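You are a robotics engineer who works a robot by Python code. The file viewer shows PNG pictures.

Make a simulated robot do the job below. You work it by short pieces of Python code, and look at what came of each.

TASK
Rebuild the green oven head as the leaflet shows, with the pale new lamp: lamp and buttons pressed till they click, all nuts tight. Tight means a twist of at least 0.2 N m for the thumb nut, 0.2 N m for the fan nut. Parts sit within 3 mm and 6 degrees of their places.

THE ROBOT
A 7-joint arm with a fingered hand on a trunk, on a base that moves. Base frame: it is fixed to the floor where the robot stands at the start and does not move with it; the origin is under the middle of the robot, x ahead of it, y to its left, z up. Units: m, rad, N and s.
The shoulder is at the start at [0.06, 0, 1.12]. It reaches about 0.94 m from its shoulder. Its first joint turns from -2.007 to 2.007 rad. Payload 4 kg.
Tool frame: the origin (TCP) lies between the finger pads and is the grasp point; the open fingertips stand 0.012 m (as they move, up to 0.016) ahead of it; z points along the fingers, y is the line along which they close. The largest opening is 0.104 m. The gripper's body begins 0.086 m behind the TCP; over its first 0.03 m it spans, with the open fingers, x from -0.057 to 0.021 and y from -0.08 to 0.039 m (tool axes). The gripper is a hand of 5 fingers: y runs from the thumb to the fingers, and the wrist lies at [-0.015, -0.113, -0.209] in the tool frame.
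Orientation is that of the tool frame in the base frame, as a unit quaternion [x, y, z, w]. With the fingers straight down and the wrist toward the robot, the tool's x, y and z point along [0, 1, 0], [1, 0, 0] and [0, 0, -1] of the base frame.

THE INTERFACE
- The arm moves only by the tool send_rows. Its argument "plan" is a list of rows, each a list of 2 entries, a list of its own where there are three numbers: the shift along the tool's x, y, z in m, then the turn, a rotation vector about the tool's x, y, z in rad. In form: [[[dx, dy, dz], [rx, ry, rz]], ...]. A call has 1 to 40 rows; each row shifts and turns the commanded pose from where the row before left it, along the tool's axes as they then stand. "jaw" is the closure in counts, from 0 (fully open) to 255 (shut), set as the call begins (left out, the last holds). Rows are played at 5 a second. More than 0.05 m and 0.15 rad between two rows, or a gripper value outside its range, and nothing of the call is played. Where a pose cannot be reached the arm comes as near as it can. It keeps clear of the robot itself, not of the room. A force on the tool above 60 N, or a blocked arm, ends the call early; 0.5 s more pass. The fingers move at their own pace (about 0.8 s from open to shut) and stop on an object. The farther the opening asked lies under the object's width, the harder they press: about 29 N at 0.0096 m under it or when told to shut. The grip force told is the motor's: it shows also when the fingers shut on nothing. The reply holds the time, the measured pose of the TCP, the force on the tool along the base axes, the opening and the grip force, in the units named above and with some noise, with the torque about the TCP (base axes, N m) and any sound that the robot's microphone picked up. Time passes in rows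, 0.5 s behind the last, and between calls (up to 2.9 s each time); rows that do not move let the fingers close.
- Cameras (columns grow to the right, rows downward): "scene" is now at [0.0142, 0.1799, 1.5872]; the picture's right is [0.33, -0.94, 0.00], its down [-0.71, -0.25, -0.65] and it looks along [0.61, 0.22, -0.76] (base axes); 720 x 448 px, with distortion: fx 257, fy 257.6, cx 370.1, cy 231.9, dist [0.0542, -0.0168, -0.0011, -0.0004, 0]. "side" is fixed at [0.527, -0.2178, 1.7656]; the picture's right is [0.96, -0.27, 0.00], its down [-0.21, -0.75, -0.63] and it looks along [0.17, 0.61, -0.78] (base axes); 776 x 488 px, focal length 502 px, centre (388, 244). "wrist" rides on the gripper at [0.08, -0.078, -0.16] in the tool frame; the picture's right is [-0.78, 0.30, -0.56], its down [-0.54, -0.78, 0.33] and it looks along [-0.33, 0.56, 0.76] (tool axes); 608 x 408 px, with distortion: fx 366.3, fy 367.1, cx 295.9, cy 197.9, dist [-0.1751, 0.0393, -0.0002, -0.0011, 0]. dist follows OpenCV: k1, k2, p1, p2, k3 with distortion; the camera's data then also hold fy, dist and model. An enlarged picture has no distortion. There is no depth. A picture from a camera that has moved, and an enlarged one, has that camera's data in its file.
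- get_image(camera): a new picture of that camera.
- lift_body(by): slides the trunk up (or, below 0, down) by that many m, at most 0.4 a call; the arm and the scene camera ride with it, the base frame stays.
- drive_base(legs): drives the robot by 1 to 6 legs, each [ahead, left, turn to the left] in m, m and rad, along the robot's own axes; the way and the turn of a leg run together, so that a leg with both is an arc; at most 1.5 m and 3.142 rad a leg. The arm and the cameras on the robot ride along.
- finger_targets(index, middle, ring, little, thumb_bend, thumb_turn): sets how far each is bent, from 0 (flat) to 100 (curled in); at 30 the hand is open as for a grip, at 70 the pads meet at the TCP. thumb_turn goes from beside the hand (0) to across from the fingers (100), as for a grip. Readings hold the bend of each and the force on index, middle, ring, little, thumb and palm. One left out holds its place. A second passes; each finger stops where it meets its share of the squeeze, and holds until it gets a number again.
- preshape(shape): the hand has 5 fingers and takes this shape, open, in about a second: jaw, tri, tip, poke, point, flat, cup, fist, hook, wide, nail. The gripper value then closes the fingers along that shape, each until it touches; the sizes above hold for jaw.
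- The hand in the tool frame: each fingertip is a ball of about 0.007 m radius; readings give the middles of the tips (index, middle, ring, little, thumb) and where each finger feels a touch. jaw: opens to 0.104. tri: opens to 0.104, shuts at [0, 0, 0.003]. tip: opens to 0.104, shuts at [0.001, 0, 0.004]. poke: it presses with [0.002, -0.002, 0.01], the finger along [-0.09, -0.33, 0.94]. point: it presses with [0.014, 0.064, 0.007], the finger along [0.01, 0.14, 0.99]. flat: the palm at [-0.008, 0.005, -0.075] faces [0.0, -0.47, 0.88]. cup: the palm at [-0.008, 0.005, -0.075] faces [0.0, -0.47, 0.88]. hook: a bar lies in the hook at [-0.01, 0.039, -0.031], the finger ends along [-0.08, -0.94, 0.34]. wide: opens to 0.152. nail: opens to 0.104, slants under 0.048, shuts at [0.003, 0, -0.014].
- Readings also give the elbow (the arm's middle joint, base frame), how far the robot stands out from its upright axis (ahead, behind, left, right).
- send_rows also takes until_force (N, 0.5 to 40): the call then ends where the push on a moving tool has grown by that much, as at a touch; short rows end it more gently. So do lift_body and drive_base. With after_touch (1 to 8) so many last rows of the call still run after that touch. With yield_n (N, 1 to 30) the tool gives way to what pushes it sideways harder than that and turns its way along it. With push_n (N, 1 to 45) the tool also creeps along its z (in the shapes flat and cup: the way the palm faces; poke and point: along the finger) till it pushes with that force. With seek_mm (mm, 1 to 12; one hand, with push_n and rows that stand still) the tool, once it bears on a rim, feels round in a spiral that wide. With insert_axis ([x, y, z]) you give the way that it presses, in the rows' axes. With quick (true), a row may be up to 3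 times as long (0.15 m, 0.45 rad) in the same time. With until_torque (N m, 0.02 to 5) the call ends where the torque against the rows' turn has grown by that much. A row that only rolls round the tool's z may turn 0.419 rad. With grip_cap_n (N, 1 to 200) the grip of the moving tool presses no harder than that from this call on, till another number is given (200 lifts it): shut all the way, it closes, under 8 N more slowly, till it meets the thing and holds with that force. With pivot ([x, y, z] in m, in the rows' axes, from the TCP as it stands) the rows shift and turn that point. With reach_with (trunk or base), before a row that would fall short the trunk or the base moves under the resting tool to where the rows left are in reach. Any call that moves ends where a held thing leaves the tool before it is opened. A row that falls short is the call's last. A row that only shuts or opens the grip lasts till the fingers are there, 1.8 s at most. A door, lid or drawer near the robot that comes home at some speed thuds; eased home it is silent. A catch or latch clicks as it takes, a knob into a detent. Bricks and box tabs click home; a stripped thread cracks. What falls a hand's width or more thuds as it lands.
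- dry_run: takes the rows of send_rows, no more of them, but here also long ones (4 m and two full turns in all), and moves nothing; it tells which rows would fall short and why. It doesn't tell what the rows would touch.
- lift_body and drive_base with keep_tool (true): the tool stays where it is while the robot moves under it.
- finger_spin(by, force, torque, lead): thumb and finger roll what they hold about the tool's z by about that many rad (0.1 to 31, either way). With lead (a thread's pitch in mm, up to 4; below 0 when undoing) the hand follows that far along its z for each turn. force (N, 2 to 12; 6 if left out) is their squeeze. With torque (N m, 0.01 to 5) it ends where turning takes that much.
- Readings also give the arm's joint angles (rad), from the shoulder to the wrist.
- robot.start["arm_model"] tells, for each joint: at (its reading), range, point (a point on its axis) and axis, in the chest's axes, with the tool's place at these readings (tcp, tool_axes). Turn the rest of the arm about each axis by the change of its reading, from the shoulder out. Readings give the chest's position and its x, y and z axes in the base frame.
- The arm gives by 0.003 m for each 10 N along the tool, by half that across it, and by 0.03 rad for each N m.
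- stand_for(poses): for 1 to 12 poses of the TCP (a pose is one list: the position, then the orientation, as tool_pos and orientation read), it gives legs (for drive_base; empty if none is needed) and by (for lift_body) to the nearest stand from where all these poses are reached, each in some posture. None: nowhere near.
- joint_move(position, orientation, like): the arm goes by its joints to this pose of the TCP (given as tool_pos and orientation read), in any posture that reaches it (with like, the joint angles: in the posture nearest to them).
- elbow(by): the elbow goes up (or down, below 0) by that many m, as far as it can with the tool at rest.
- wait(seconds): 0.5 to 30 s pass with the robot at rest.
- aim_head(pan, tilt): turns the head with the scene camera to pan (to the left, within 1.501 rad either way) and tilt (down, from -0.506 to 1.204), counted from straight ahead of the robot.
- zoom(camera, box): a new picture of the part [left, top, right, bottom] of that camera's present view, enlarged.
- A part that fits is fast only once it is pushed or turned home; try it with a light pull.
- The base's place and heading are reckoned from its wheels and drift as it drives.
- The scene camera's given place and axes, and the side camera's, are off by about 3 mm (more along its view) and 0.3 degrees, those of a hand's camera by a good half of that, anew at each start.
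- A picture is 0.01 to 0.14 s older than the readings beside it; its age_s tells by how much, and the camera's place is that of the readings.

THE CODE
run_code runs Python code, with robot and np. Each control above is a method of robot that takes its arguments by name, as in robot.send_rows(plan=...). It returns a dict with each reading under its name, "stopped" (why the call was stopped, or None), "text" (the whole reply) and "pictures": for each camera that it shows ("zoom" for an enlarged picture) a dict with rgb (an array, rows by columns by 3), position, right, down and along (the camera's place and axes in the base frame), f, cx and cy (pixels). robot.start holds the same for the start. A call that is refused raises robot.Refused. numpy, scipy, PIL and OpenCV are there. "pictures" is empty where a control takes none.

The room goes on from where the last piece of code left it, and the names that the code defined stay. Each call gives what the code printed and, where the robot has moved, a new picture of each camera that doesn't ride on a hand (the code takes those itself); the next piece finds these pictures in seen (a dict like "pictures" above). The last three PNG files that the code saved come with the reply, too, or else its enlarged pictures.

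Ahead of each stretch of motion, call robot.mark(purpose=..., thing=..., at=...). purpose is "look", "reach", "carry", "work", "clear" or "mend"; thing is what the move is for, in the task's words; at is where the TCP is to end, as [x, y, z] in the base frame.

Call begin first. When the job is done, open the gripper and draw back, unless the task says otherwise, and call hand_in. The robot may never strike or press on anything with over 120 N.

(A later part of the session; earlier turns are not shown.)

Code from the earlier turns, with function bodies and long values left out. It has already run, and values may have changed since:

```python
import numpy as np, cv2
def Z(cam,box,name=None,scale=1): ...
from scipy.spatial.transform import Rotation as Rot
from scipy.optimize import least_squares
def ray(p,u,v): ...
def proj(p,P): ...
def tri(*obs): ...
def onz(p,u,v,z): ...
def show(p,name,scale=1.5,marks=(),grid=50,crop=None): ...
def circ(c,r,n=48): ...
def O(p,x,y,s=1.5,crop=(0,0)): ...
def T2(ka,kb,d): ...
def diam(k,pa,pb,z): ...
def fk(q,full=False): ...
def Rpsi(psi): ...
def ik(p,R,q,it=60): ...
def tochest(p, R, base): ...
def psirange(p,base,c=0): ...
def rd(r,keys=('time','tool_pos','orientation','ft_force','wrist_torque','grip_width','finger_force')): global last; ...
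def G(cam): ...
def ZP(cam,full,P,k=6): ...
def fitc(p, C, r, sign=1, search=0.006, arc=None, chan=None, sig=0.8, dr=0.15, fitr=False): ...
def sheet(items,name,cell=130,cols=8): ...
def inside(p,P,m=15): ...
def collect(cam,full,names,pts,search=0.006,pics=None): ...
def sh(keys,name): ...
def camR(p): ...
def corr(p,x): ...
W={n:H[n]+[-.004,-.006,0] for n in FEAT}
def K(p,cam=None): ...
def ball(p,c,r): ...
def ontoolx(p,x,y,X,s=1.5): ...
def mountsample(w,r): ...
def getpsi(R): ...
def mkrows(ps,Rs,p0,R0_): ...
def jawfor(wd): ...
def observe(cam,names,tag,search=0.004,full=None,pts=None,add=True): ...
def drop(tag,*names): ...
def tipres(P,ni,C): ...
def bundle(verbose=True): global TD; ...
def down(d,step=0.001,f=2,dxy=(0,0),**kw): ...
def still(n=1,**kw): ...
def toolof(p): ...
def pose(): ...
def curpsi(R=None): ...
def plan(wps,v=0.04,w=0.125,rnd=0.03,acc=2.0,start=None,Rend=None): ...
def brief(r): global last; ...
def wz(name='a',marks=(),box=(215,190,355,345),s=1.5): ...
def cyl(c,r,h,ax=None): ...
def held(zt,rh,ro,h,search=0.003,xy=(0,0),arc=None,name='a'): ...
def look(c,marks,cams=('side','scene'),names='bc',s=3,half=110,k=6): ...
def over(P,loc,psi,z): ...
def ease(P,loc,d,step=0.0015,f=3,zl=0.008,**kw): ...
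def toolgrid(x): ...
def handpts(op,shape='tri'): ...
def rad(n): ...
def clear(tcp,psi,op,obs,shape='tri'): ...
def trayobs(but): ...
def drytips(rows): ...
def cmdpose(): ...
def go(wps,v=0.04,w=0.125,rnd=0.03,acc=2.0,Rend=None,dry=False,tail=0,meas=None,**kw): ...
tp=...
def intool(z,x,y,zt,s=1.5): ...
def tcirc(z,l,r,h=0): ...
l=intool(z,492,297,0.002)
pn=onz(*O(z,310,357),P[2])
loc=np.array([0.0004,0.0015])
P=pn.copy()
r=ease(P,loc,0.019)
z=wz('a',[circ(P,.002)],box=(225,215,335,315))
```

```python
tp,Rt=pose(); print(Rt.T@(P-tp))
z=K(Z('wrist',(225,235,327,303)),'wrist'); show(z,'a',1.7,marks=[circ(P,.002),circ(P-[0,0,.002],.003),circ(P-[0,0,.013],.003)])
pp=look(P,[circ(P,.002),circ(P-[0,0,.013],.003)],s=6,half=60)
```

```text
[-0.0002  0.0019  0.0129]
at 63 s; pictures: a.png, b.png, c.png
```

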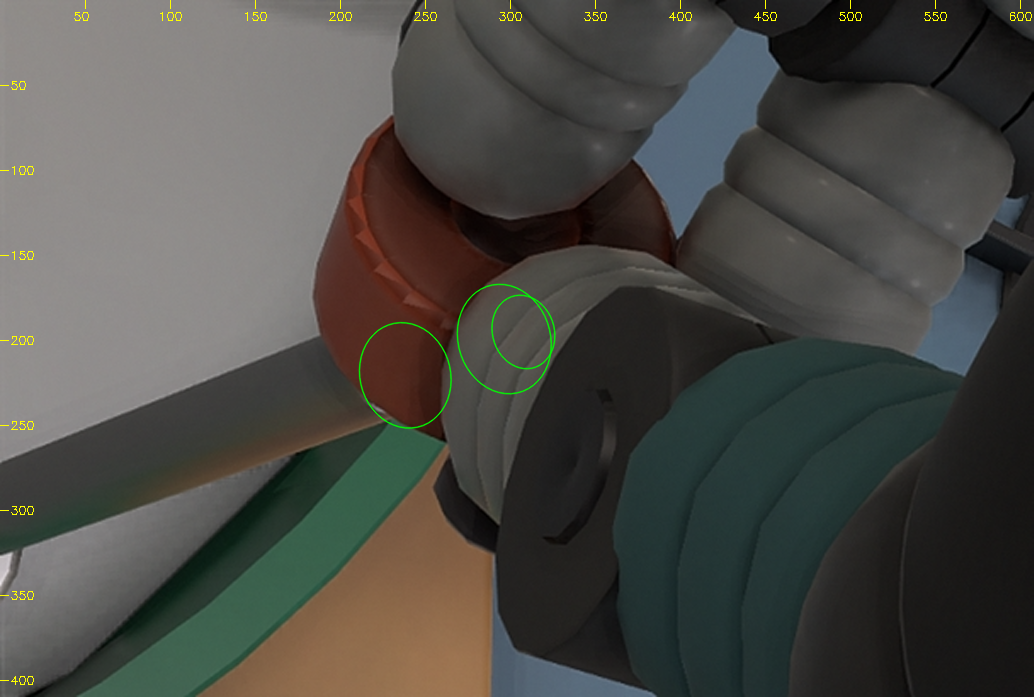

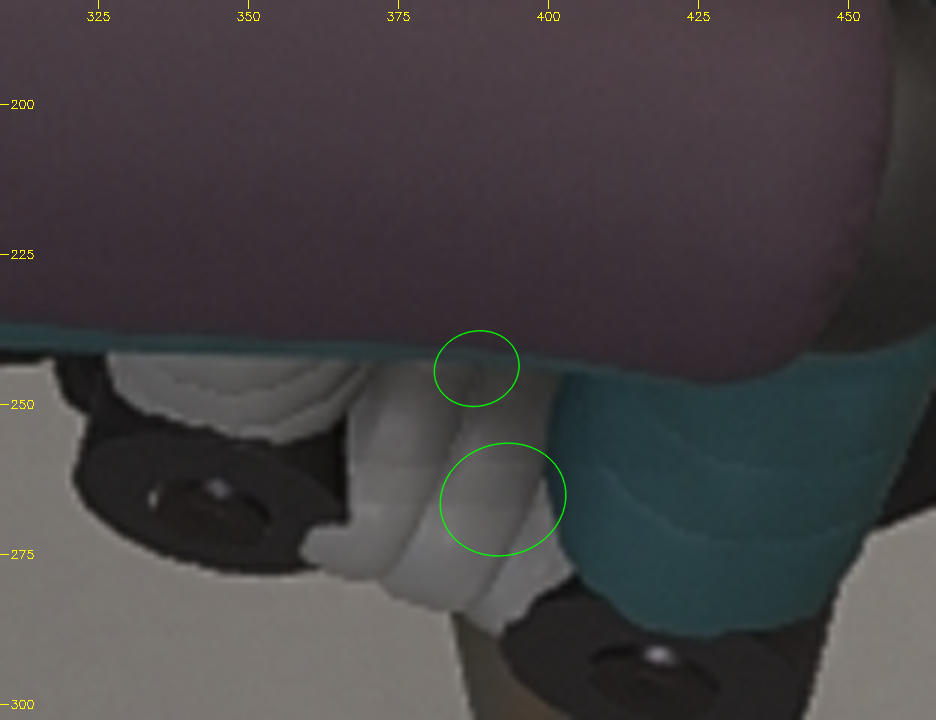

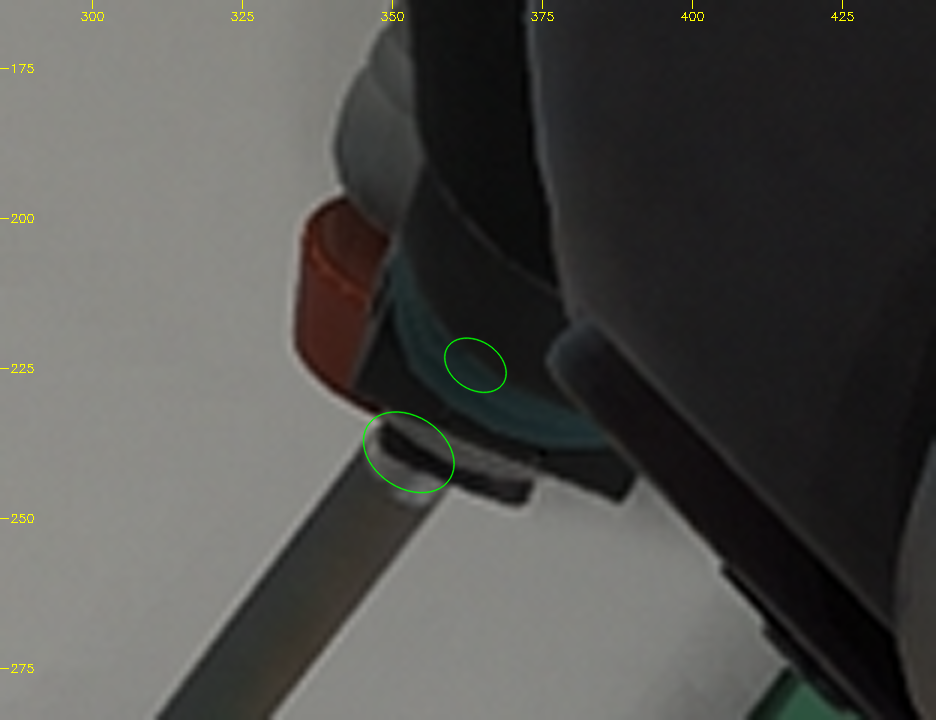

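```python
def ring3(c,ax,r,n=180):
    ax=ax/np.linalg.norm(ax); u=np.cross(ax,[0,1,0.]); u/=np.linalg.norm(u); v=np.cross(ax,u); t=np.linspace(0,2*np.pi,n+1)
    return c+r*(np.outer(np.cos(t),u)+np.outer(np.sin(t),v))
def dcurve(p,curve,pts):
    q=proj(p,curve); A=q[:-1];B=q[1:]; out=[]
    for x in pts:
        t=np.clip(((x-A)*(B-A)).sum(1)/((B-A)**2).sum(1),0,1); out.append(np.linalg.norm(A+(B-A)*t[:,None]-x,axis=1).min())
    return np.array(out)*np.linalg.norm(curve.mean(0)-p['position'])/p['f']*1000
sp=pp[1]; u,v=proj(sp,P); cr=(int(u-78),int(v-60))
px=lambda p,L,s,c=(0,0):np.array([O(p,x,y,s,c)[1:] for x,y in L])
wt=px(z,[(385,128),(362,170),(355,200),(360,235),(379,270),(408,299),(445,320),(632,162),(660,195),(677,235)],1.7)
wb=px(z,[(315,290),(325,335),(345,375),(380,405),(440,440)],1.7)
wh=px(z,[(453,205),(468,235),(500,255),(578,215)],1.7)
st=px(sp,[(307,230),(318,260),(343,285),(370,297),(340,198),(313,210)],6,cr); sb=px(sp,[(296,340),(310,370),(345,398),(378,412)],6,cr)
def model(x):
    ax=np.array([x[3],x[4],1.]); ax/=np.linalg.norm(ax); c=x[:3]; return c,ax
def f(x):
    c,ax=model(x)
    return np.r_[dcurve(z,ring3(c,ax,.0087),wt),dcurve(z,ring3(c-ax*.008,ax,.0087),wb),dcurve(z,ring3(c,ax,.0036),wh),dcurve(sp,ring3(c,ax,.0087),st),dcurve(sp,ring3(c-ax*.008,ax,.0087),sb)]
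res=[]
for tx in(0,.3,.6):
  for dz in(0,.004):
    o=least_squares(f,np.r_[P+[.003,0.001,dz],tx,0.1],x_scale=[.001]*3+[.1,.1],loss='soft_l1',f_scale=.3); res.append((o.cost,o.x)); c,ax=model(o.x); print(round(o.cost,3),(c-P)*1000,ax,(c-ax*.008-P)*1000)
c,ax=model(min(res,key=lambda a:a[0])[1])
mk=[ring3(c,ax,.0087),ring3(c-ax*.008,ax,.0087),ring3(c,ax,.0036),ring3(c-ax*.008,ax,.0036),circ(P,.002)]
show(z,'a',1.5,marks=mk); show(sp,'b',6,marks=mk,crop=(u-78,v-60,u+78,v+60))
print('top centre in tool',Rt.T@(c-tp),Rt.T@ax)
```

```text
0.589 [2.6422 5.2208 5.5074] [0.3546 0.3752 0.8564] [-0.1943  2.2189 -1.344 ]
0.589 [2.6395 5.222  5.511 ] [0.3549 0.3756 0.8561] [-0.1995  2.2172 -1.3381]
0.589 [2.6395 5.222  5.511 ] [0.3549 0.3756 0.8561] [-0.1995  2.2171 -1.3381]
0.589 [2.6422 5.2208 5.5074] [0.3546 0.3752 0.8564] [-0.1943  2.2189 -1.344 ]
0.589 [2.6395 5.222  5.511 ] [0.3549 0.3756 0.8561] [-0.1995  2.2172 -1.3381]
0.589 [2.6395 5.222  5.511 ] [0.3549 0.3756 0.8561] [-0.1995  2.2172 -1.3381]
top centre in tool [0.005  0.0045 0.0074] [ 0.3771  0.3573 -0.8545]
at 63 s; pictures: a.png, b.png
```

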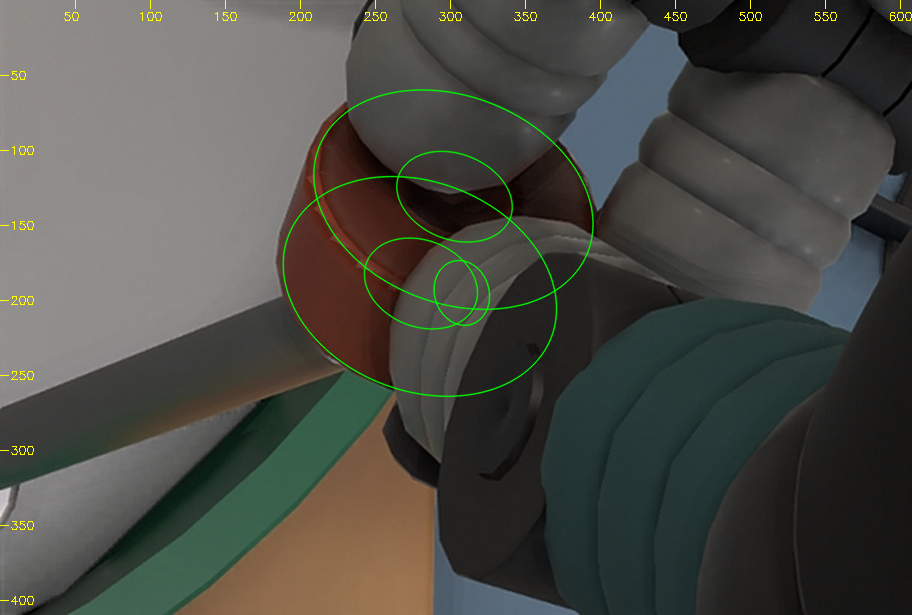

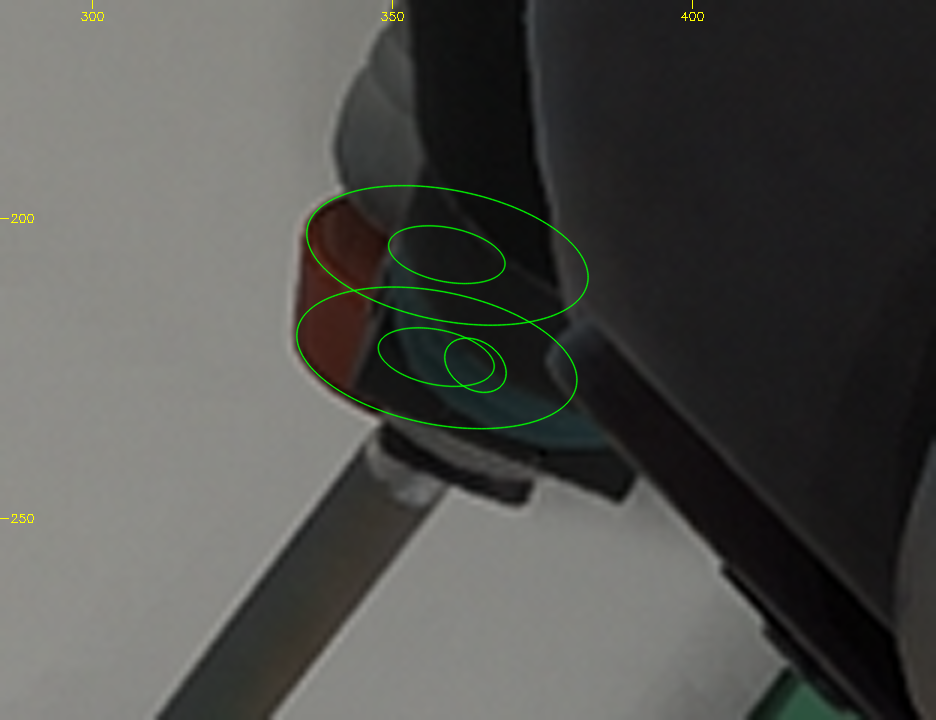

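```python
robot.mark(purpose='mend',thing='red spacer',at=[0.528,0.195,1.017])
r=brief(robot.wait(seconds=0.5)); print(r['fingertips'],r['bend'],r['joint angles'])
z1=K(Z('wrist',(225,235,327,303)),'wrist'); show(z1,'a',1.5,marks=mk)
pc,Rc=cmdpose(); print(pc,pose()[0])
axr=np.cross(ax,[0,0,1.]); axr/=np.linalg.norm(axr)
for ang in(10,20,30):
    Q=Rot.from_rotvec(axr*np.radians(ang)).as_matrix(); p1=P+Q@(pc-P)
    print(ang,robot.dry_run(plan=mkrows([p1],[Q@Rc],pc,Rc))['text'])
```

```text
t=63.4 p=[0.5297 0.2003 1.0211] psi=-0.2 tilt=[-0.003  0.   ] F=[0.3, 1.3, 0.4] T=[0.0, -0.02, -0.01] w=0.0036 gf=6.6 ff=[5.2, 1.8, 0.0, 0.0, 3.8, 0.1]
   ! ['mean force: [0.74, 0.51, 0.66]', 'touch: [[0.0062, 0.0097, 0.0111], [-0.0052, 0.0029, 0.0076], -, -, [0.0004, -0.0019, 0.0037]]']
[[0.0089, 0.0099, 0.004], [-0.009, 0.007, 0.0019], [-0.0255, -0.0039, -0.065], [-0.037, -0.0057, -0.0703], [0.0004, -0.0039, 0.0017]] [67.0, 71.0, 100.0, 100.0, 72.0, 100.0] [-0.183, -0.113, -0.052, 2.435, -0.929, 0.37, 1.293]
[0.5297 0.2013 1.0201] [0.5309 0.2012 1.0192]
10 every row is in reach
fingertips at the last pose, as now bent (base frame): [[0.538, 0.209, 1.018], [0.534, 0.191, 1.017], [0.517, 0.166, 1.08], [0.514, 0.154, 1.083], [0.524, 0.2, 1.018]]
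20 every row is in reach
fingertips at the last pose, as now bent (base frame): [[0.537, 0.207, 1.019], [0.533, 0.189, 1.016], [0.508, 0.157, 1.072], [0.505, 0.145, 1.073], [0.523, 0.199, 1.017]]
30 would fall short: row 1 (row 1: joint 4, 7 at its end (1 is at the shoulder); short by 0.003 m and 0.192 rad; the last pose is in reach with the trunk moved by -0.1 m; with reach_with the robot looks for a place from which the rows are in reach)
fingertips at the last pose, as now bent (base frame): [[0.535, 0.205, 1.02], [0.532, 0.188, 1.014], [0.501, 0.149, 1.063], [0.498, 0.137, 1.062], [0.522, 0.198, 1.015]]
at 63 s; pictures: scene, side, a.png
```

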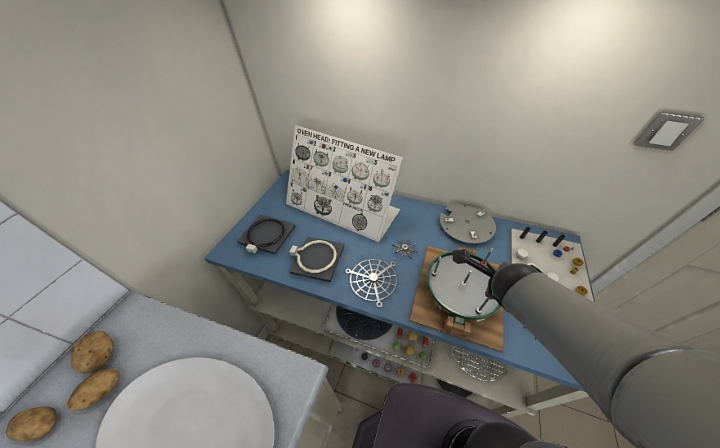

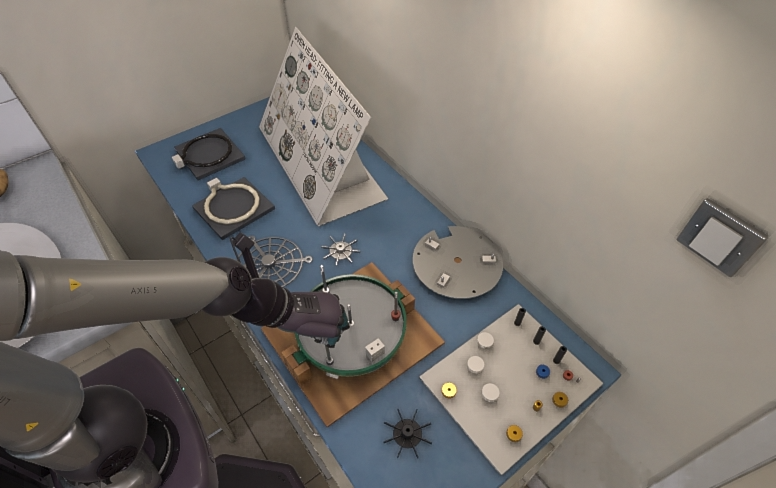

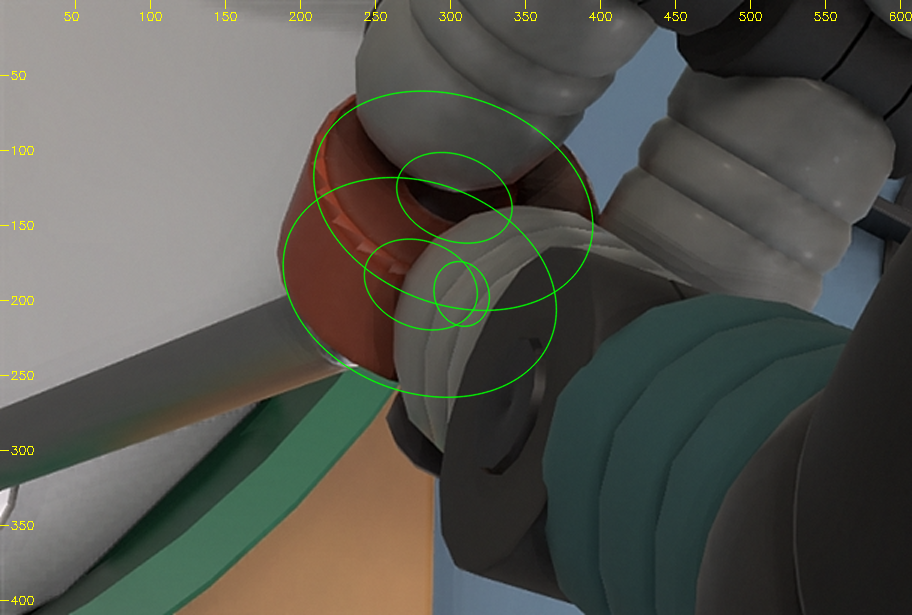

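```python
z=z1
show(z,'a',1.7)
sp=K(ZP('scene',K(G('scene'),'scene'),P)); u,v=proj(sp,P); cr=(int(u-50),int(v-45))
show(sp,'b',10,crop=(cr[0],cr[1],cr[0]+90,cr[1]+80),grid=0)
```

```text
at 63 s; pictures: a.png, b.png
```

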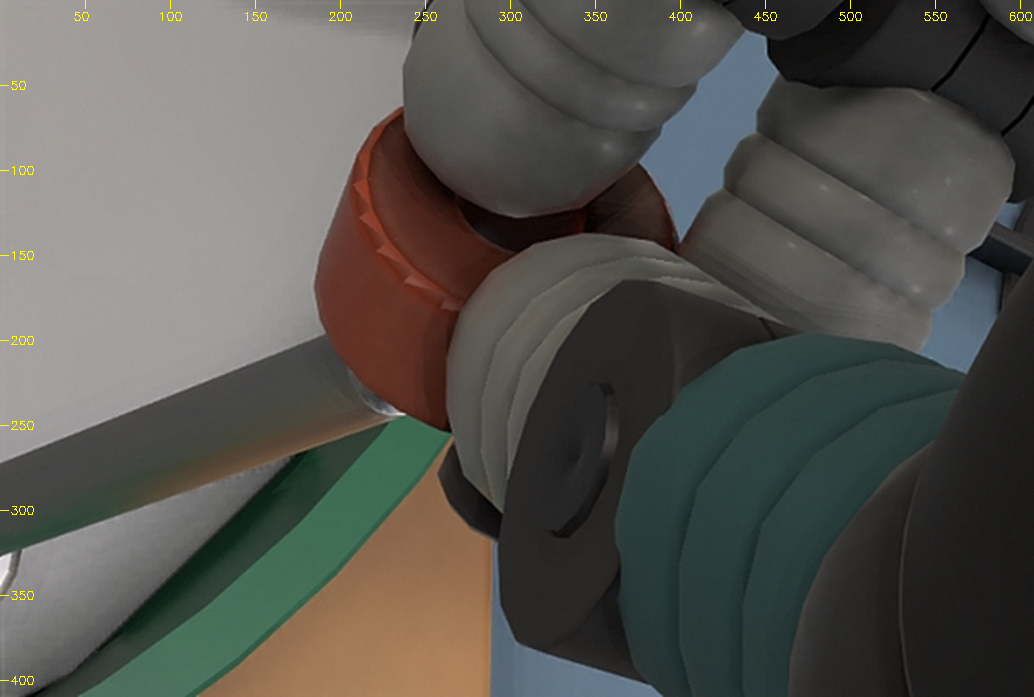

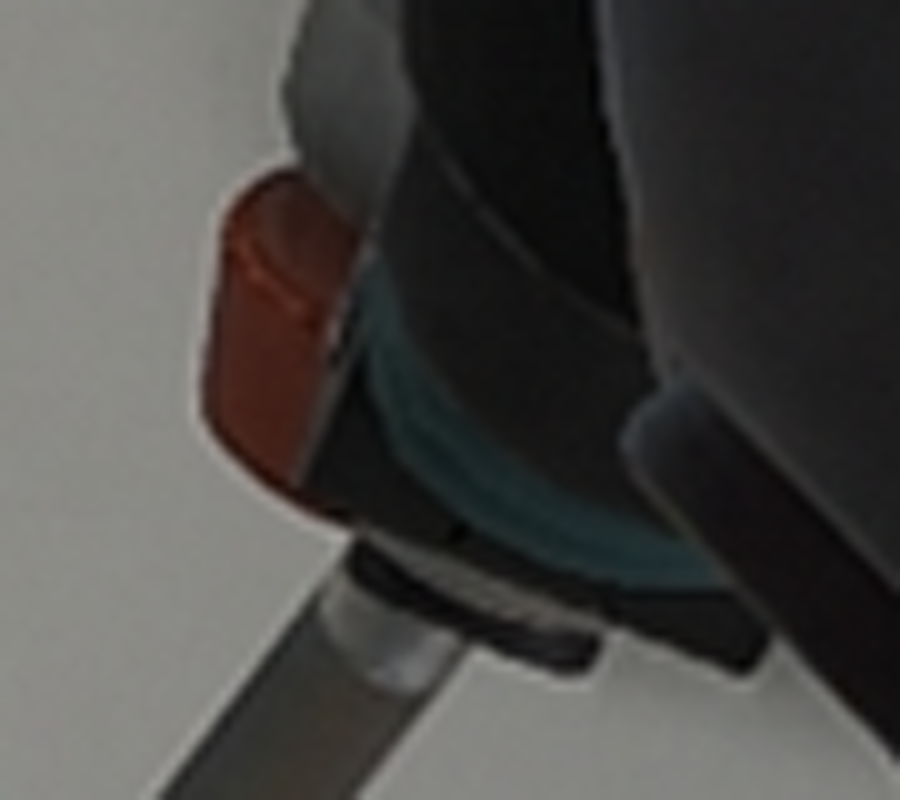

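```python
wt=px(z,[(395,110),(369,136),(356,175),(360,215),(378,250),(407,282),(443,308),(640,166),(660,190),(675,230)],1.7)
wb=px(z,[(315,285),(325,327),(348,367),(380,398),(445,431)],1.7)
wh=px(z,[(462,208),(478,232),(505,249),(583,215)],1.7)
st=px(sp,[(225,235),(243,268),(283,303),(315,321),(290,171),(245,194)],10,cr); sb=px(sp,[(203,405),(225,452),(270,490),(335,522)],10,cr)
for Rr,hh in((.0087,.008),(.0085,.008),(.009,.008),(.0087,.0075),(.0087,.0085)):
    def f(x):
        c,ax=model(x)
        return np.r_[dcurve(z,ring3(c,ax,Rr),wt),dcurve(z,ring3(c-ax*hh,ax,Rr),wb),dcurve(z,ring3(c,ax,.0036),wh),dcurve(sp,ring3(c,ax,Rr),st),dcurve(sp,ring3(c-ax*hh,ax,Rr),sb)]
    o=least_squares(f,np.r_[P+[.003,0.005,.005],.4,.4],x_scale=[.001]*3+[.1,.1],loss='soft_l1',f_scale=.3); c_,ax_=model(o.x); print(Rr,hh,round(o.cost,3),(c_-P)*1000,ax_,np.degrees(np.arccos(ax_[2])).round(1),(c_-ax_*hh-P)*1000)
    if (Rr,hh)==(.0087,.008): c,ax=c_,ax_
mk=[ring3(c,ax,.0087),ring3(c-ax*.008,ax,.0087),ring3(c,ax,.0036),ring3(c-ax*.008,ax,.0036),circ(P,.002),circ(P-[0,0,.013],.003),circ(P-[0,0,.03],.003)]
show(z,'a',1.5,marks=mk); show(sp,'b',8,marks=mk,crop=(cr[0],cr[1],cr[0]+90,cr[1]+90),grid=0)
```

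```text
0.0087 0.008 0.698 [3.4524 5.2814 5.0017] [0.389  0.3692 0.844 ] 32.4 [ 0.3406  2.3276 -1.7505]
0.0085 0.008 1.135 [3.292  5.4885 5.1235] [0.3813 0.3711 0.8467] 32.1 [ 0.2415  2.52   -1.6502]
0.009 0.008 0.265 [3.7416 4.9222 4.6316] [0.4076 0.3583 0.8399] 32.9 [ 0.4804  2.0555 -2.0876]
0.0087 0.0075 1.29 [3.2571 5.2446 5.0362] [0.3963 0.3558 0.8464] 32.2 [ 0.2851  2.5762 -1.3118]
0.0087 0.0085 0.444 [3.6414 5.3607 5.0548] [0.3804 0.3835 0.8416] 32.7 [ 0.408   2.1011 -2.0985]
at 63 s; pictures: a.png, b.png
```

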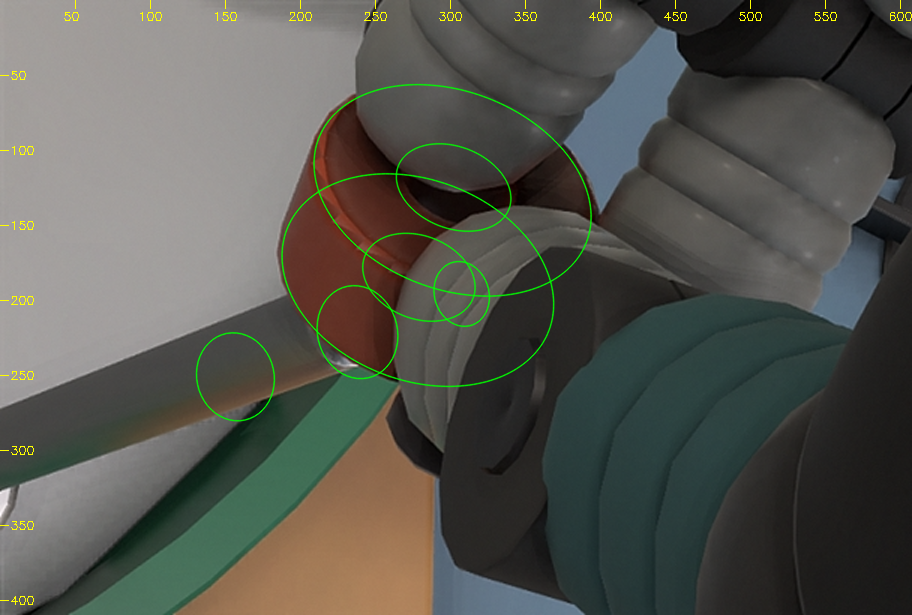

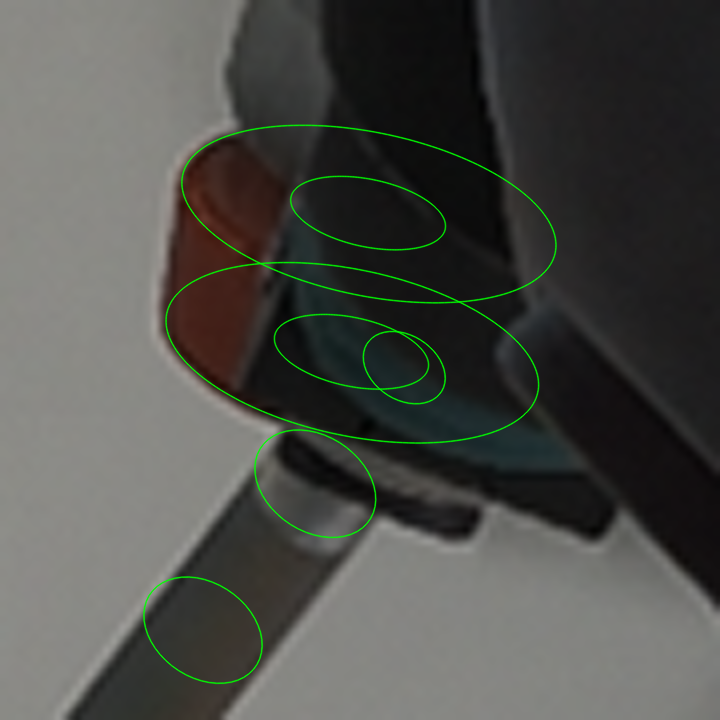

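```python
pc,Rc=cmdpose(); pm,Rm=pose()
B=P+np.array([0.0005,0.002,-0.002])+(pc-pm)
axr=np.cross(ax,[0,0,1.]); axr/=np.linalg.norm(axr)
ps=[];Rs=[]
for ang,fs,dz in((4,.6,0),(9,1,-.0003),(14,1.2,-.001),(18,1.2,-.002)):
    Q=Rot.from_rotvec(axr*np.radians(ang)).as_matrix(); ps.append(B+Q@(pc-B)+fs*np.array([-.0006,-.002,0])+[0,0,dz]); Rs.append(Q@Rc)
rows=mkrows(ps,Rs,pc,Rc); t=robot.dry_run(plan=rows)['text']; print(t)
if t.startswith('every'):
    r=brief(robot.send_rows(plan=rows)); print(r['fingertips'],r['joint angles'])
z=K(Z('wrist',(225,235,327,303)),'wrist'); show(z,'a',1.7,marks=[circ(P,.002)])
sp=K(ZP('scene',K(G('scene'),'scene'),P)); u,v=proj(sp,P); cr=(int(u-50),int(v-45))
show(sp,'b',8,crop=(cr[0],cr[1],cr[0]+100,cr[1]+100),grid=0,marks=[circ(P,.002)])
sd_=K(ZP('side',K(G('side'),'side'),P)); u,v=proj(sd_,P); cr2=(int(u-70),int(v-60))
show(sd_,'c',6,crop=(cr2[0],cr2[1],cr2[0]+140,cr2[1]+130),grid=0,marks=[circ(P,.002)])
```

```text
every row is in reach
fingertips at the last pose, as now bent (base frame): [[0.536, 0.205, 1.017], [0.532, 0.187, 1.014], [0.508, 0.157, 1.072], [0.505, 0.145, 1.074], [0.522, 0.197, 1.015]]
t=65.5 p=[0.5261 0.1953 1.0171] psi=0.2 tilt=[-0.228  0.213] F=[-0.4, -2.0, -0.3] T=[-0.03, 0.01, 0.01] w=0.0021 gf=8.1 ff=[3.1, 0.0, 0.0, 0.1, 5.3, 0.0]
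   ! ['touch: [[0.0063, 0.0112, 0.0119], -, -, -, [0.001, -0.0035, 0.0085]]']
[[0.0087, 0.0084, 0.0043], [-0.0097, 0.0041, 0.0019], [-0.0255, -0.0039, -0.065], [-0.037, -0.0057, -0.0703], [-0.0006, -0.0035, 0.0014]] [-0.257, -0.168, -0.241, 2.655, -2.546, 0.291, 2.918]
at 66 s; pictures: scene, side, a.png, b.png, c.png
```

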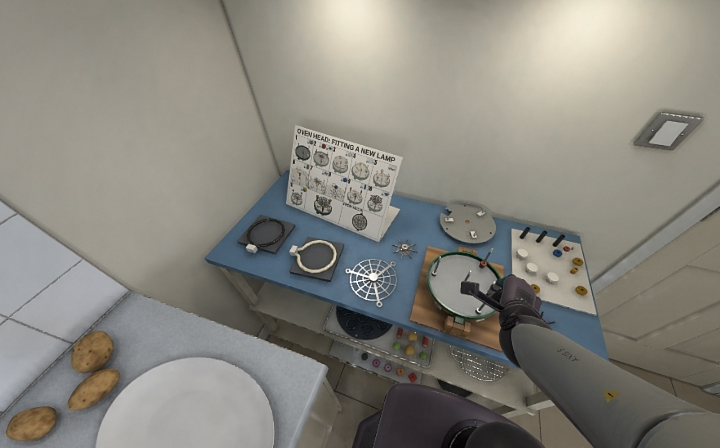

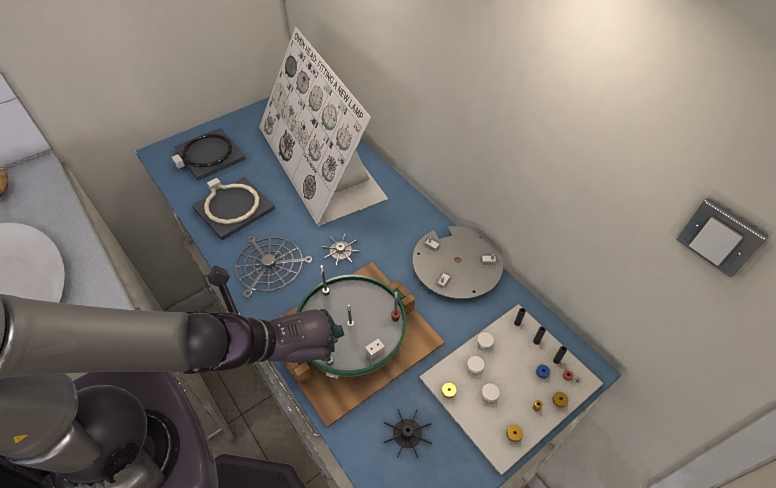

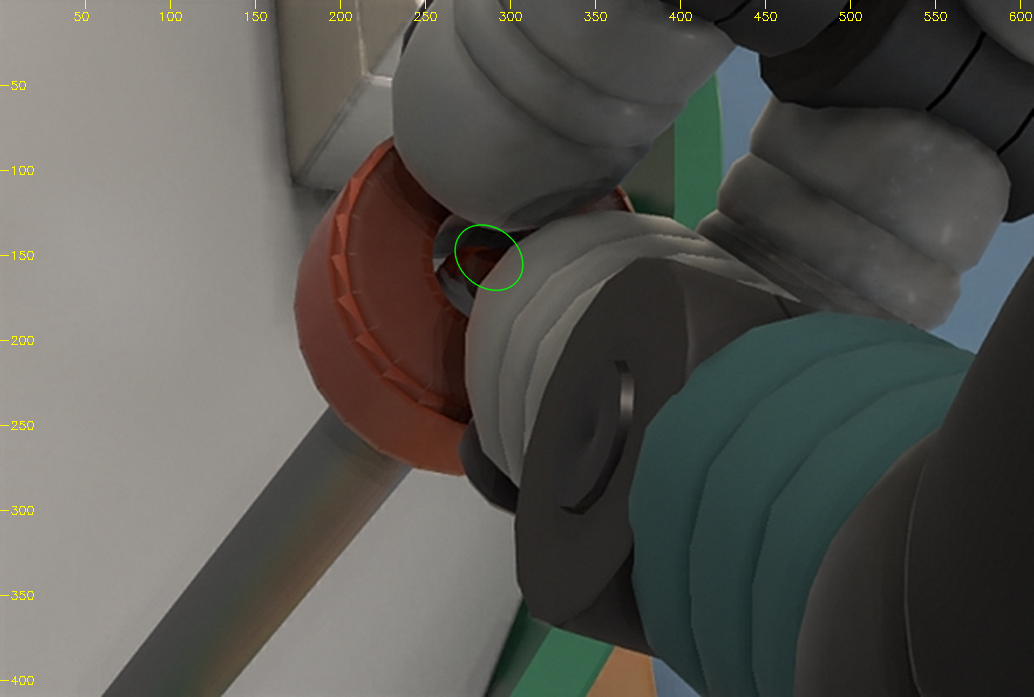

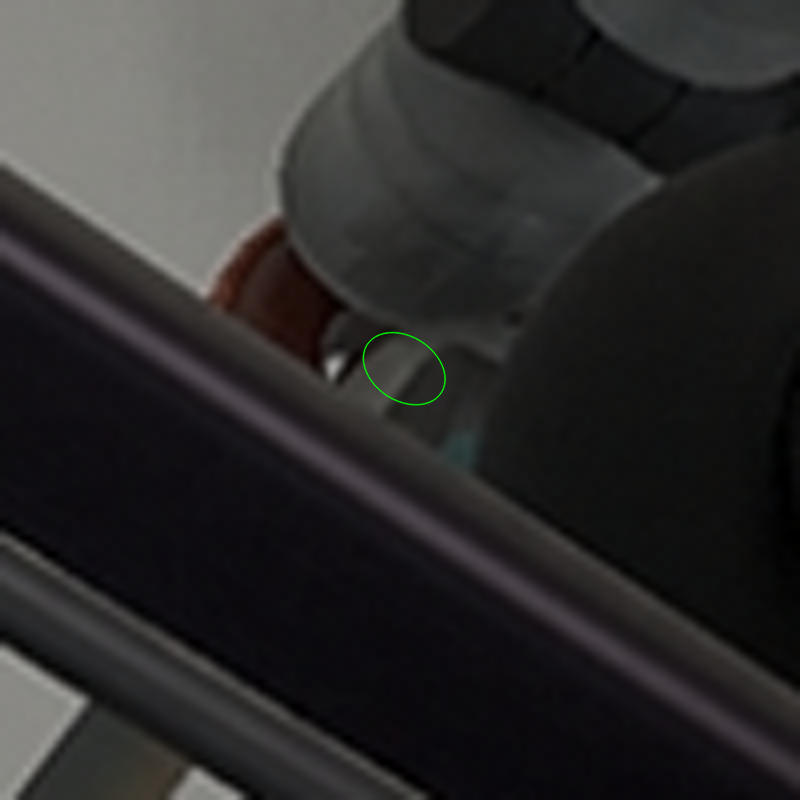

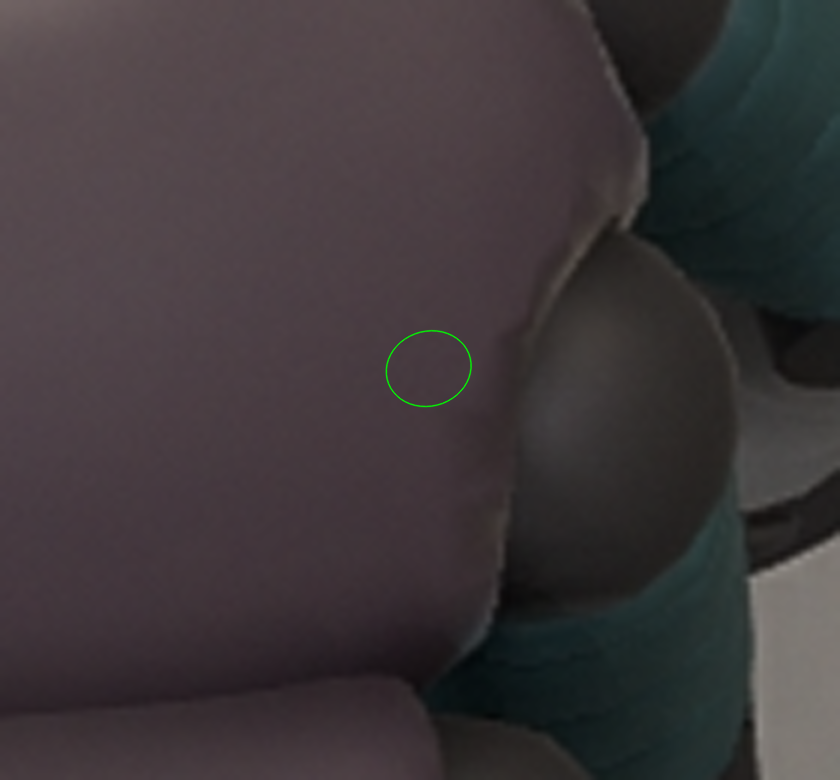

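```python
robot.mark(purpose='clear',thing='red spacer',at=[0.54,0.2,1.06])
r=still(1,jaw=jawfor(0.019))
z=K(Z('wrist',(130,200,380,400)),'wrist'); show(z,'a',1.6,marks=[circ(P,.002)])
```

```text
t=66.7 p=[0.5246 0.1959 1.0169] psi=0.2 tilt=[-0.229  0.214] F=[0.7, -0.1, 0.2] T=[0.04, -0.01, -0.01] w=0.0189 gf=0.2 ff=[0.0, 0.0, 0.1, 0.0, 0.0, 0.1]
   ! ['mean force: [-0.11, -0.64, -0.18]']
at 67 s; pictures: scene, side, a.png
```

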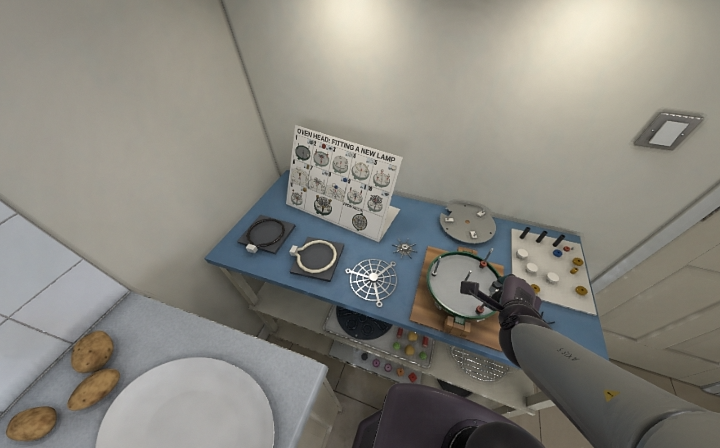

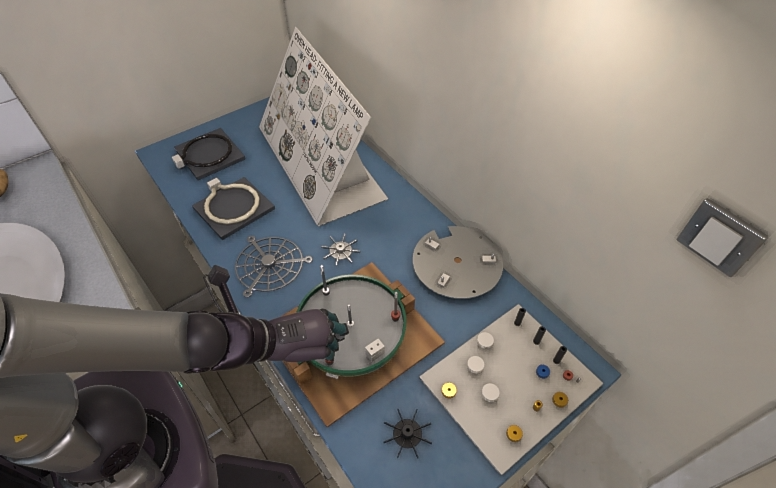

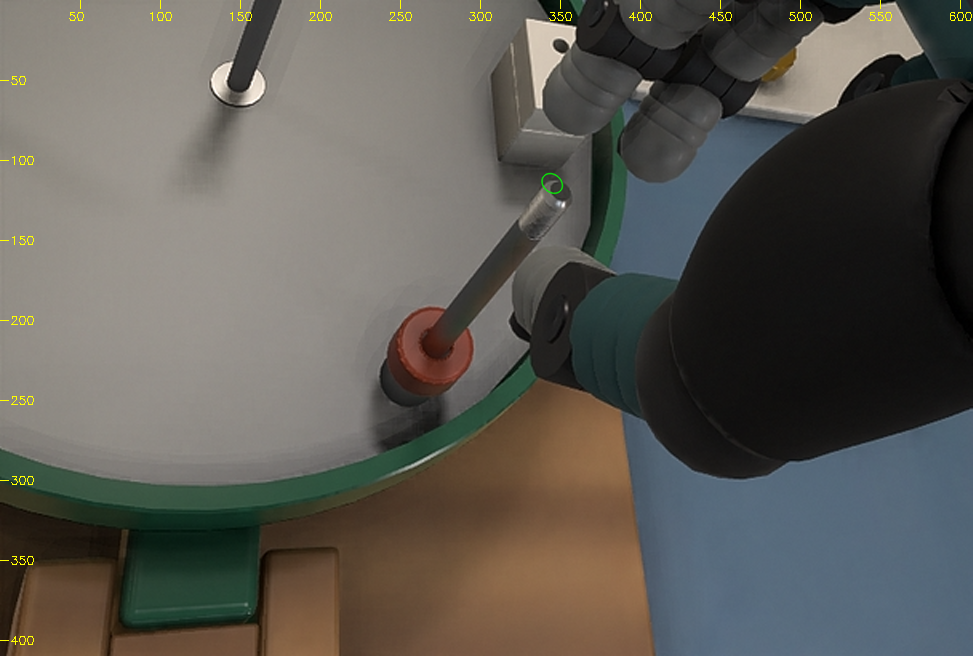

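```python
robot.mark(purpose='reach',thing='red spacer',at=[0.961,0.07,0.868])
pc,Rc=cmdpose()
# rise and untilt first, then head for the tray
rows,X=plan([[pc[0]+.01,pc[1],1.06,0],[0.70,0.16,1.07,10],[0.90,0.085,1.0,28]],v=0.035,rnd=0.05,start=(pc,Rc))
print(len(rows),max(np.linalg.norm(r_[1]) for r_ in rows),robot.dry_run(plan=rows)['text'])
r=go([[pc[0]+.01,pc[1],1.06,0],[0.70,0.16,1.07,10],[0.90,0.085,1.0,28]],v=0.035,rnd=0.05); print(r['joint angles'])
r=brief(robot.preshape(shape='nail')); print(r['fingertips'],r['bend'])
o=observe('side',['postL','postF','postN','shaft','h1','h2','r3','blue','t1','t2','t3'],'chk',0.002,add=False)
```

```text
15 0.057122711358968244 would fall short: row 8, 9, 10, 11, 12, 13, 14, 15 (row 8: joint 1, 2 at its end (1 is at the shoulder); short by 0.032 m and 0.052 rad; another posture of the arm reaches the last pose; with reach_with the robot looks for a place from which the rows are in reach)
fingertips at the last pose, as now bent (base frame): [[0.911, 0.101, 0.996], [0.919, 0.085, 0.996], [0.906, 0.06, 1.057], [0.91, 0.05, 1.062], [0.885, 0.077, 0.997]]
t=70.9 p=[0.6931 0.16   1.0652] psi=9.5 tilt=[-0.068  0.068] F=[-0.3, 0.8, 0.6] T=[-0.05, 0.04, 0.01] w=0.0188 gf=0.0 ff=[0.0, 0.1, 0.0, 0.0, 0.1, 0.1]
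   ! ['out of reach, approached as far as the arm can: row 8 (row 8: joint 1, 2 at its end (1 is at the shoulder); short by 0.033 m and 0.052 rad)']
[-1.953, -0.309, -2.105, 2.0, -0.569, 0.298, 0.429]
t=71.8 p=[0.693  0.1601 1.0652] psi=9.5 tilt=[-0.068  0.068] F=[-0.6, 0.4, 0.7] T=[-0.02, -0.04, -0.01] w=0.0921 gf=0.0 ff=[0.1, 0.0, 0.0, 0.1, 0.0, 0.0]
[[0.0016, 0.0581, 0.0023], [-0.0086, -0.0046, -0.0432], [-0.0257, -0.0067, -0.056], [-0.0361, -0.0067, -0.062], [0.0012, -0.0595, 0.002]] [31.0, 91.0, 95.0, 96.0, 34.0, 98.0]
postL [0.07 0.38] 1.65 8.4 | postF [-0.27 -2.11] 2.14 0.2 | postN [-0.24 -0.29] 1.94 3.8 | shaft [0.14 1.01] 2.07 0.3 | h1 [-0.22 -0.25] 2.47 9.5 | h2 [-0.24 -0.23] 2.52 8.7 | r3 [-0.1 -0. ] 3.62 5.1 | blue [ 0.05 -0.06] 3.29 5.7 | t1 [-0.03 -0.02] 3.59 4.1 | t2 [-0.04 -0.02] 3.62 4.0 | t3 [-0.01 -0.06] 3.62 3.9 |
at 73 s; pictures: scene, side, obs_side.png
```

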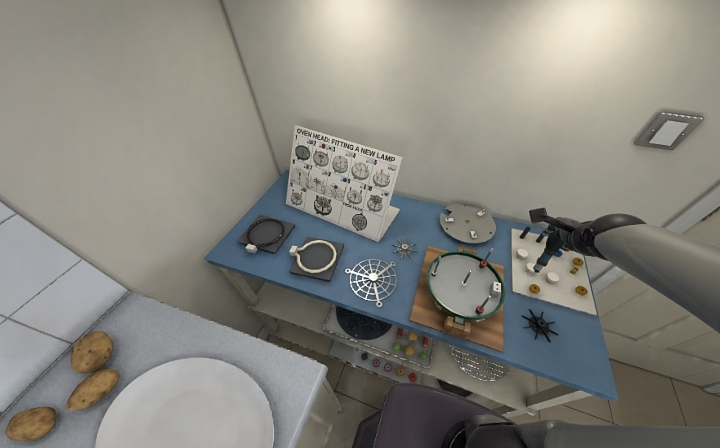

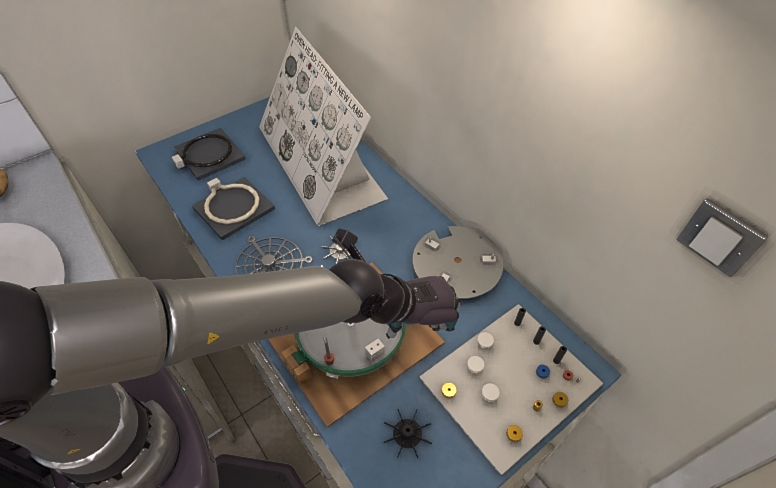

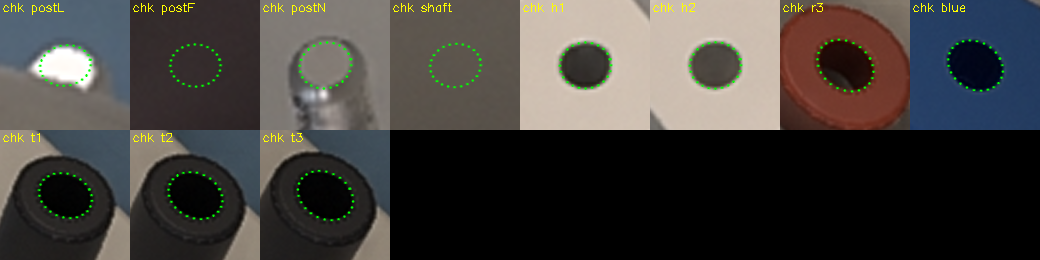

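```python
def basenow(dz=0):
    c=last['chest position']; ax_=last['chest axes']; return (c[0],c[1],np.arctan2(ax_[0][1],ax_[0][0]),c[2]+dz)
def fkw(q,base):
    p,R,pts,axs=fk(q,True); Rz=Rot.from_euler('z',base[2]).as_matrix(); o=np.array([base[0],base[1],base[3]])
    return Rz@p+o,Rz@R,pts@Rz.T+o
qn=np.array(last['joint angles']); print(fkw(qn,basenow())[0],pose()[0])
qnom=np.array([0.09,0.84,0,1.44,0,0.3,0.0])
for dz in(0.12,0.15):
    b=basenow(dz)
    for n,p,psi in[('r3',[.9615,.07,.868],32),('r3',[.9615,.07,.868],20),('t3',[.957,.104,.915],0),('n3',[.923,.03,.88],0),('postN hi',[.532,.2,1.06],0),('postN',[.532,.2,1.0],0),('pp2',[.81,.335,.885],42),('lamp',[.35,.77,.885],117),('plate2',[.62,.33,1.04],-118),('plate2',[.62,.33,.94],-118),('tgt',[.90,.085,1.0],28)]:
        q,e=ik(*tochest(p,Rpsi(psi),b),qnom,300); print(dz,n,q.round(2),round(e,4))
b=basenow(0.14); qt,e=ik(*tochest([.90,.085,1.0],Rpsi(28),b),qnom,300)
for t in np.linspace(0,1,9):
    p,R,pts=fkw(qn+(qt-qn)*t,b); print(p,R[:,2].round(2),pts[3].round(2))
```

```text
[0.692  0.1581 1.0663] [0.6946 0.1591 1.0665]
0.12 r3 [ 0.65  1.61  0.64  0.52 -0.19  0.62 -0.88] 0.0
0.12 r3 [ 0.61  1.52  0.45  0.67 -0.13  0.43 -0.6 ] 0.0
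0.12 t3 [ 0.34  1.31 -0.03  0.89  0.05  0.3  -0.02] 0.0002
0.12 n3 [ 0.53  1.31  0.11  1.03 -0.    0.17 -0.18] 0.0
0.12 postN hi [-1.01  0.31 -0.95  2.5   0.39 -0.13  0.12] 0.0002
0.12 postN [-0.54  0.51 -0.44  2.49  0.32 -0.39  0.24] 0.0
0.12 pp2 [ 0.3   1.24  0.41  1.3  -0.19  0.09 -0.46] 0.0001
0.12 lamp [-0.59  1.51  0.81  0.84 -0.45  0.54 -0.81] 0.0
0.12 plate2 [-0.89  1.24 -1.12  1.28  0.58  1.66  2.24] 0.0
0.12 plate2 [-0.85  1.41 -1.04  1.24  0.69  1.53  2.28] 0.0
0.12 tgt [ 0.74  1.12  0.52  1.14 -0.1   0.43 -0.67] 0.0001
0.15 r3 [ 0.63  1.69  0.68  0.43 -0.21  0.63 -0.91] 0.0
0.15 r3 [ 0.6   1.6   0.48  0.59 -0.15  0.43 -0.62] 0.0
0.15 t3 [ 0.34  1.38 -0.03  0.85  0.05  0.27 -0.02] 0.0
0.15 n3 [ 0.53  1.38  0.12  0.98 -0.01  0.15 -0.18] 0.0
0.15 postN hi [-0.71  0.39 -0.63  2.5   0.35 -0.27  0.18] 0.0001
0.15 postN [-0.44  0.63 -0.33  2.48  0.3  -0.51  0.28] 0.0
0.15 pp2 [ 0.3   1.31  0.41  1.26 -0.21  0.07 -0.46] 0.0002
0.15 lamp [-0.6   1.59  0.83  0.79 -0.48  0.53 -0.83] 0.0001
0.15 plate2 [-0.88  1.29 -1.1   1.27  0.61  1.62  2.25] 0.0
0.15 plate2 [-0.84  1.46 -1.01  1.21  0.72  1.5   2.3 ] 0.0
0.15 tgt [ 0.74  1.18  0.53  1.13 -0.13  0.39 -0.68] 0.0001
[0.692  0.1581 1.2063] [ 0.06  0.08 -1.  ] [0.29 0.01 1.59]
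[0.7263 0.1476 1.3205] [ 0.3  -0.06 -0.95] [0.24 0.04 1.61]
[0.7458 0.1624 1.3869] [ 0.44 -0.25 -0.86] [0.22 0.1  1.61]
[0.7747 0.1897 1.3874] [ 0.47 -0.41 -0.78] [0.24 0.16 1.6 ]
[0.815  0.2049 1.3248] [ 0.41 -0.52 -0.75] [0.3  0.2  1.58]
[0.8506 0.1956 1.2217] [ 0.3  -0.54 -0.78] [0.38 0.2  1.55]
[0.8695 0.1692 1.1125] [ 0.15 -0.47 -0.87] [0.46 0.15 1.51]
[0.8799 0.1361 1.0313] [ 0.02 -0.28 -0.96] [0.51 0.07 1.46]
[0.9   0.085 1.   ] [ 0. -0. -1.] [ 0.52 -0.04  1.4 ]
at 75 s; pictures: none, as the robot has not moved
```

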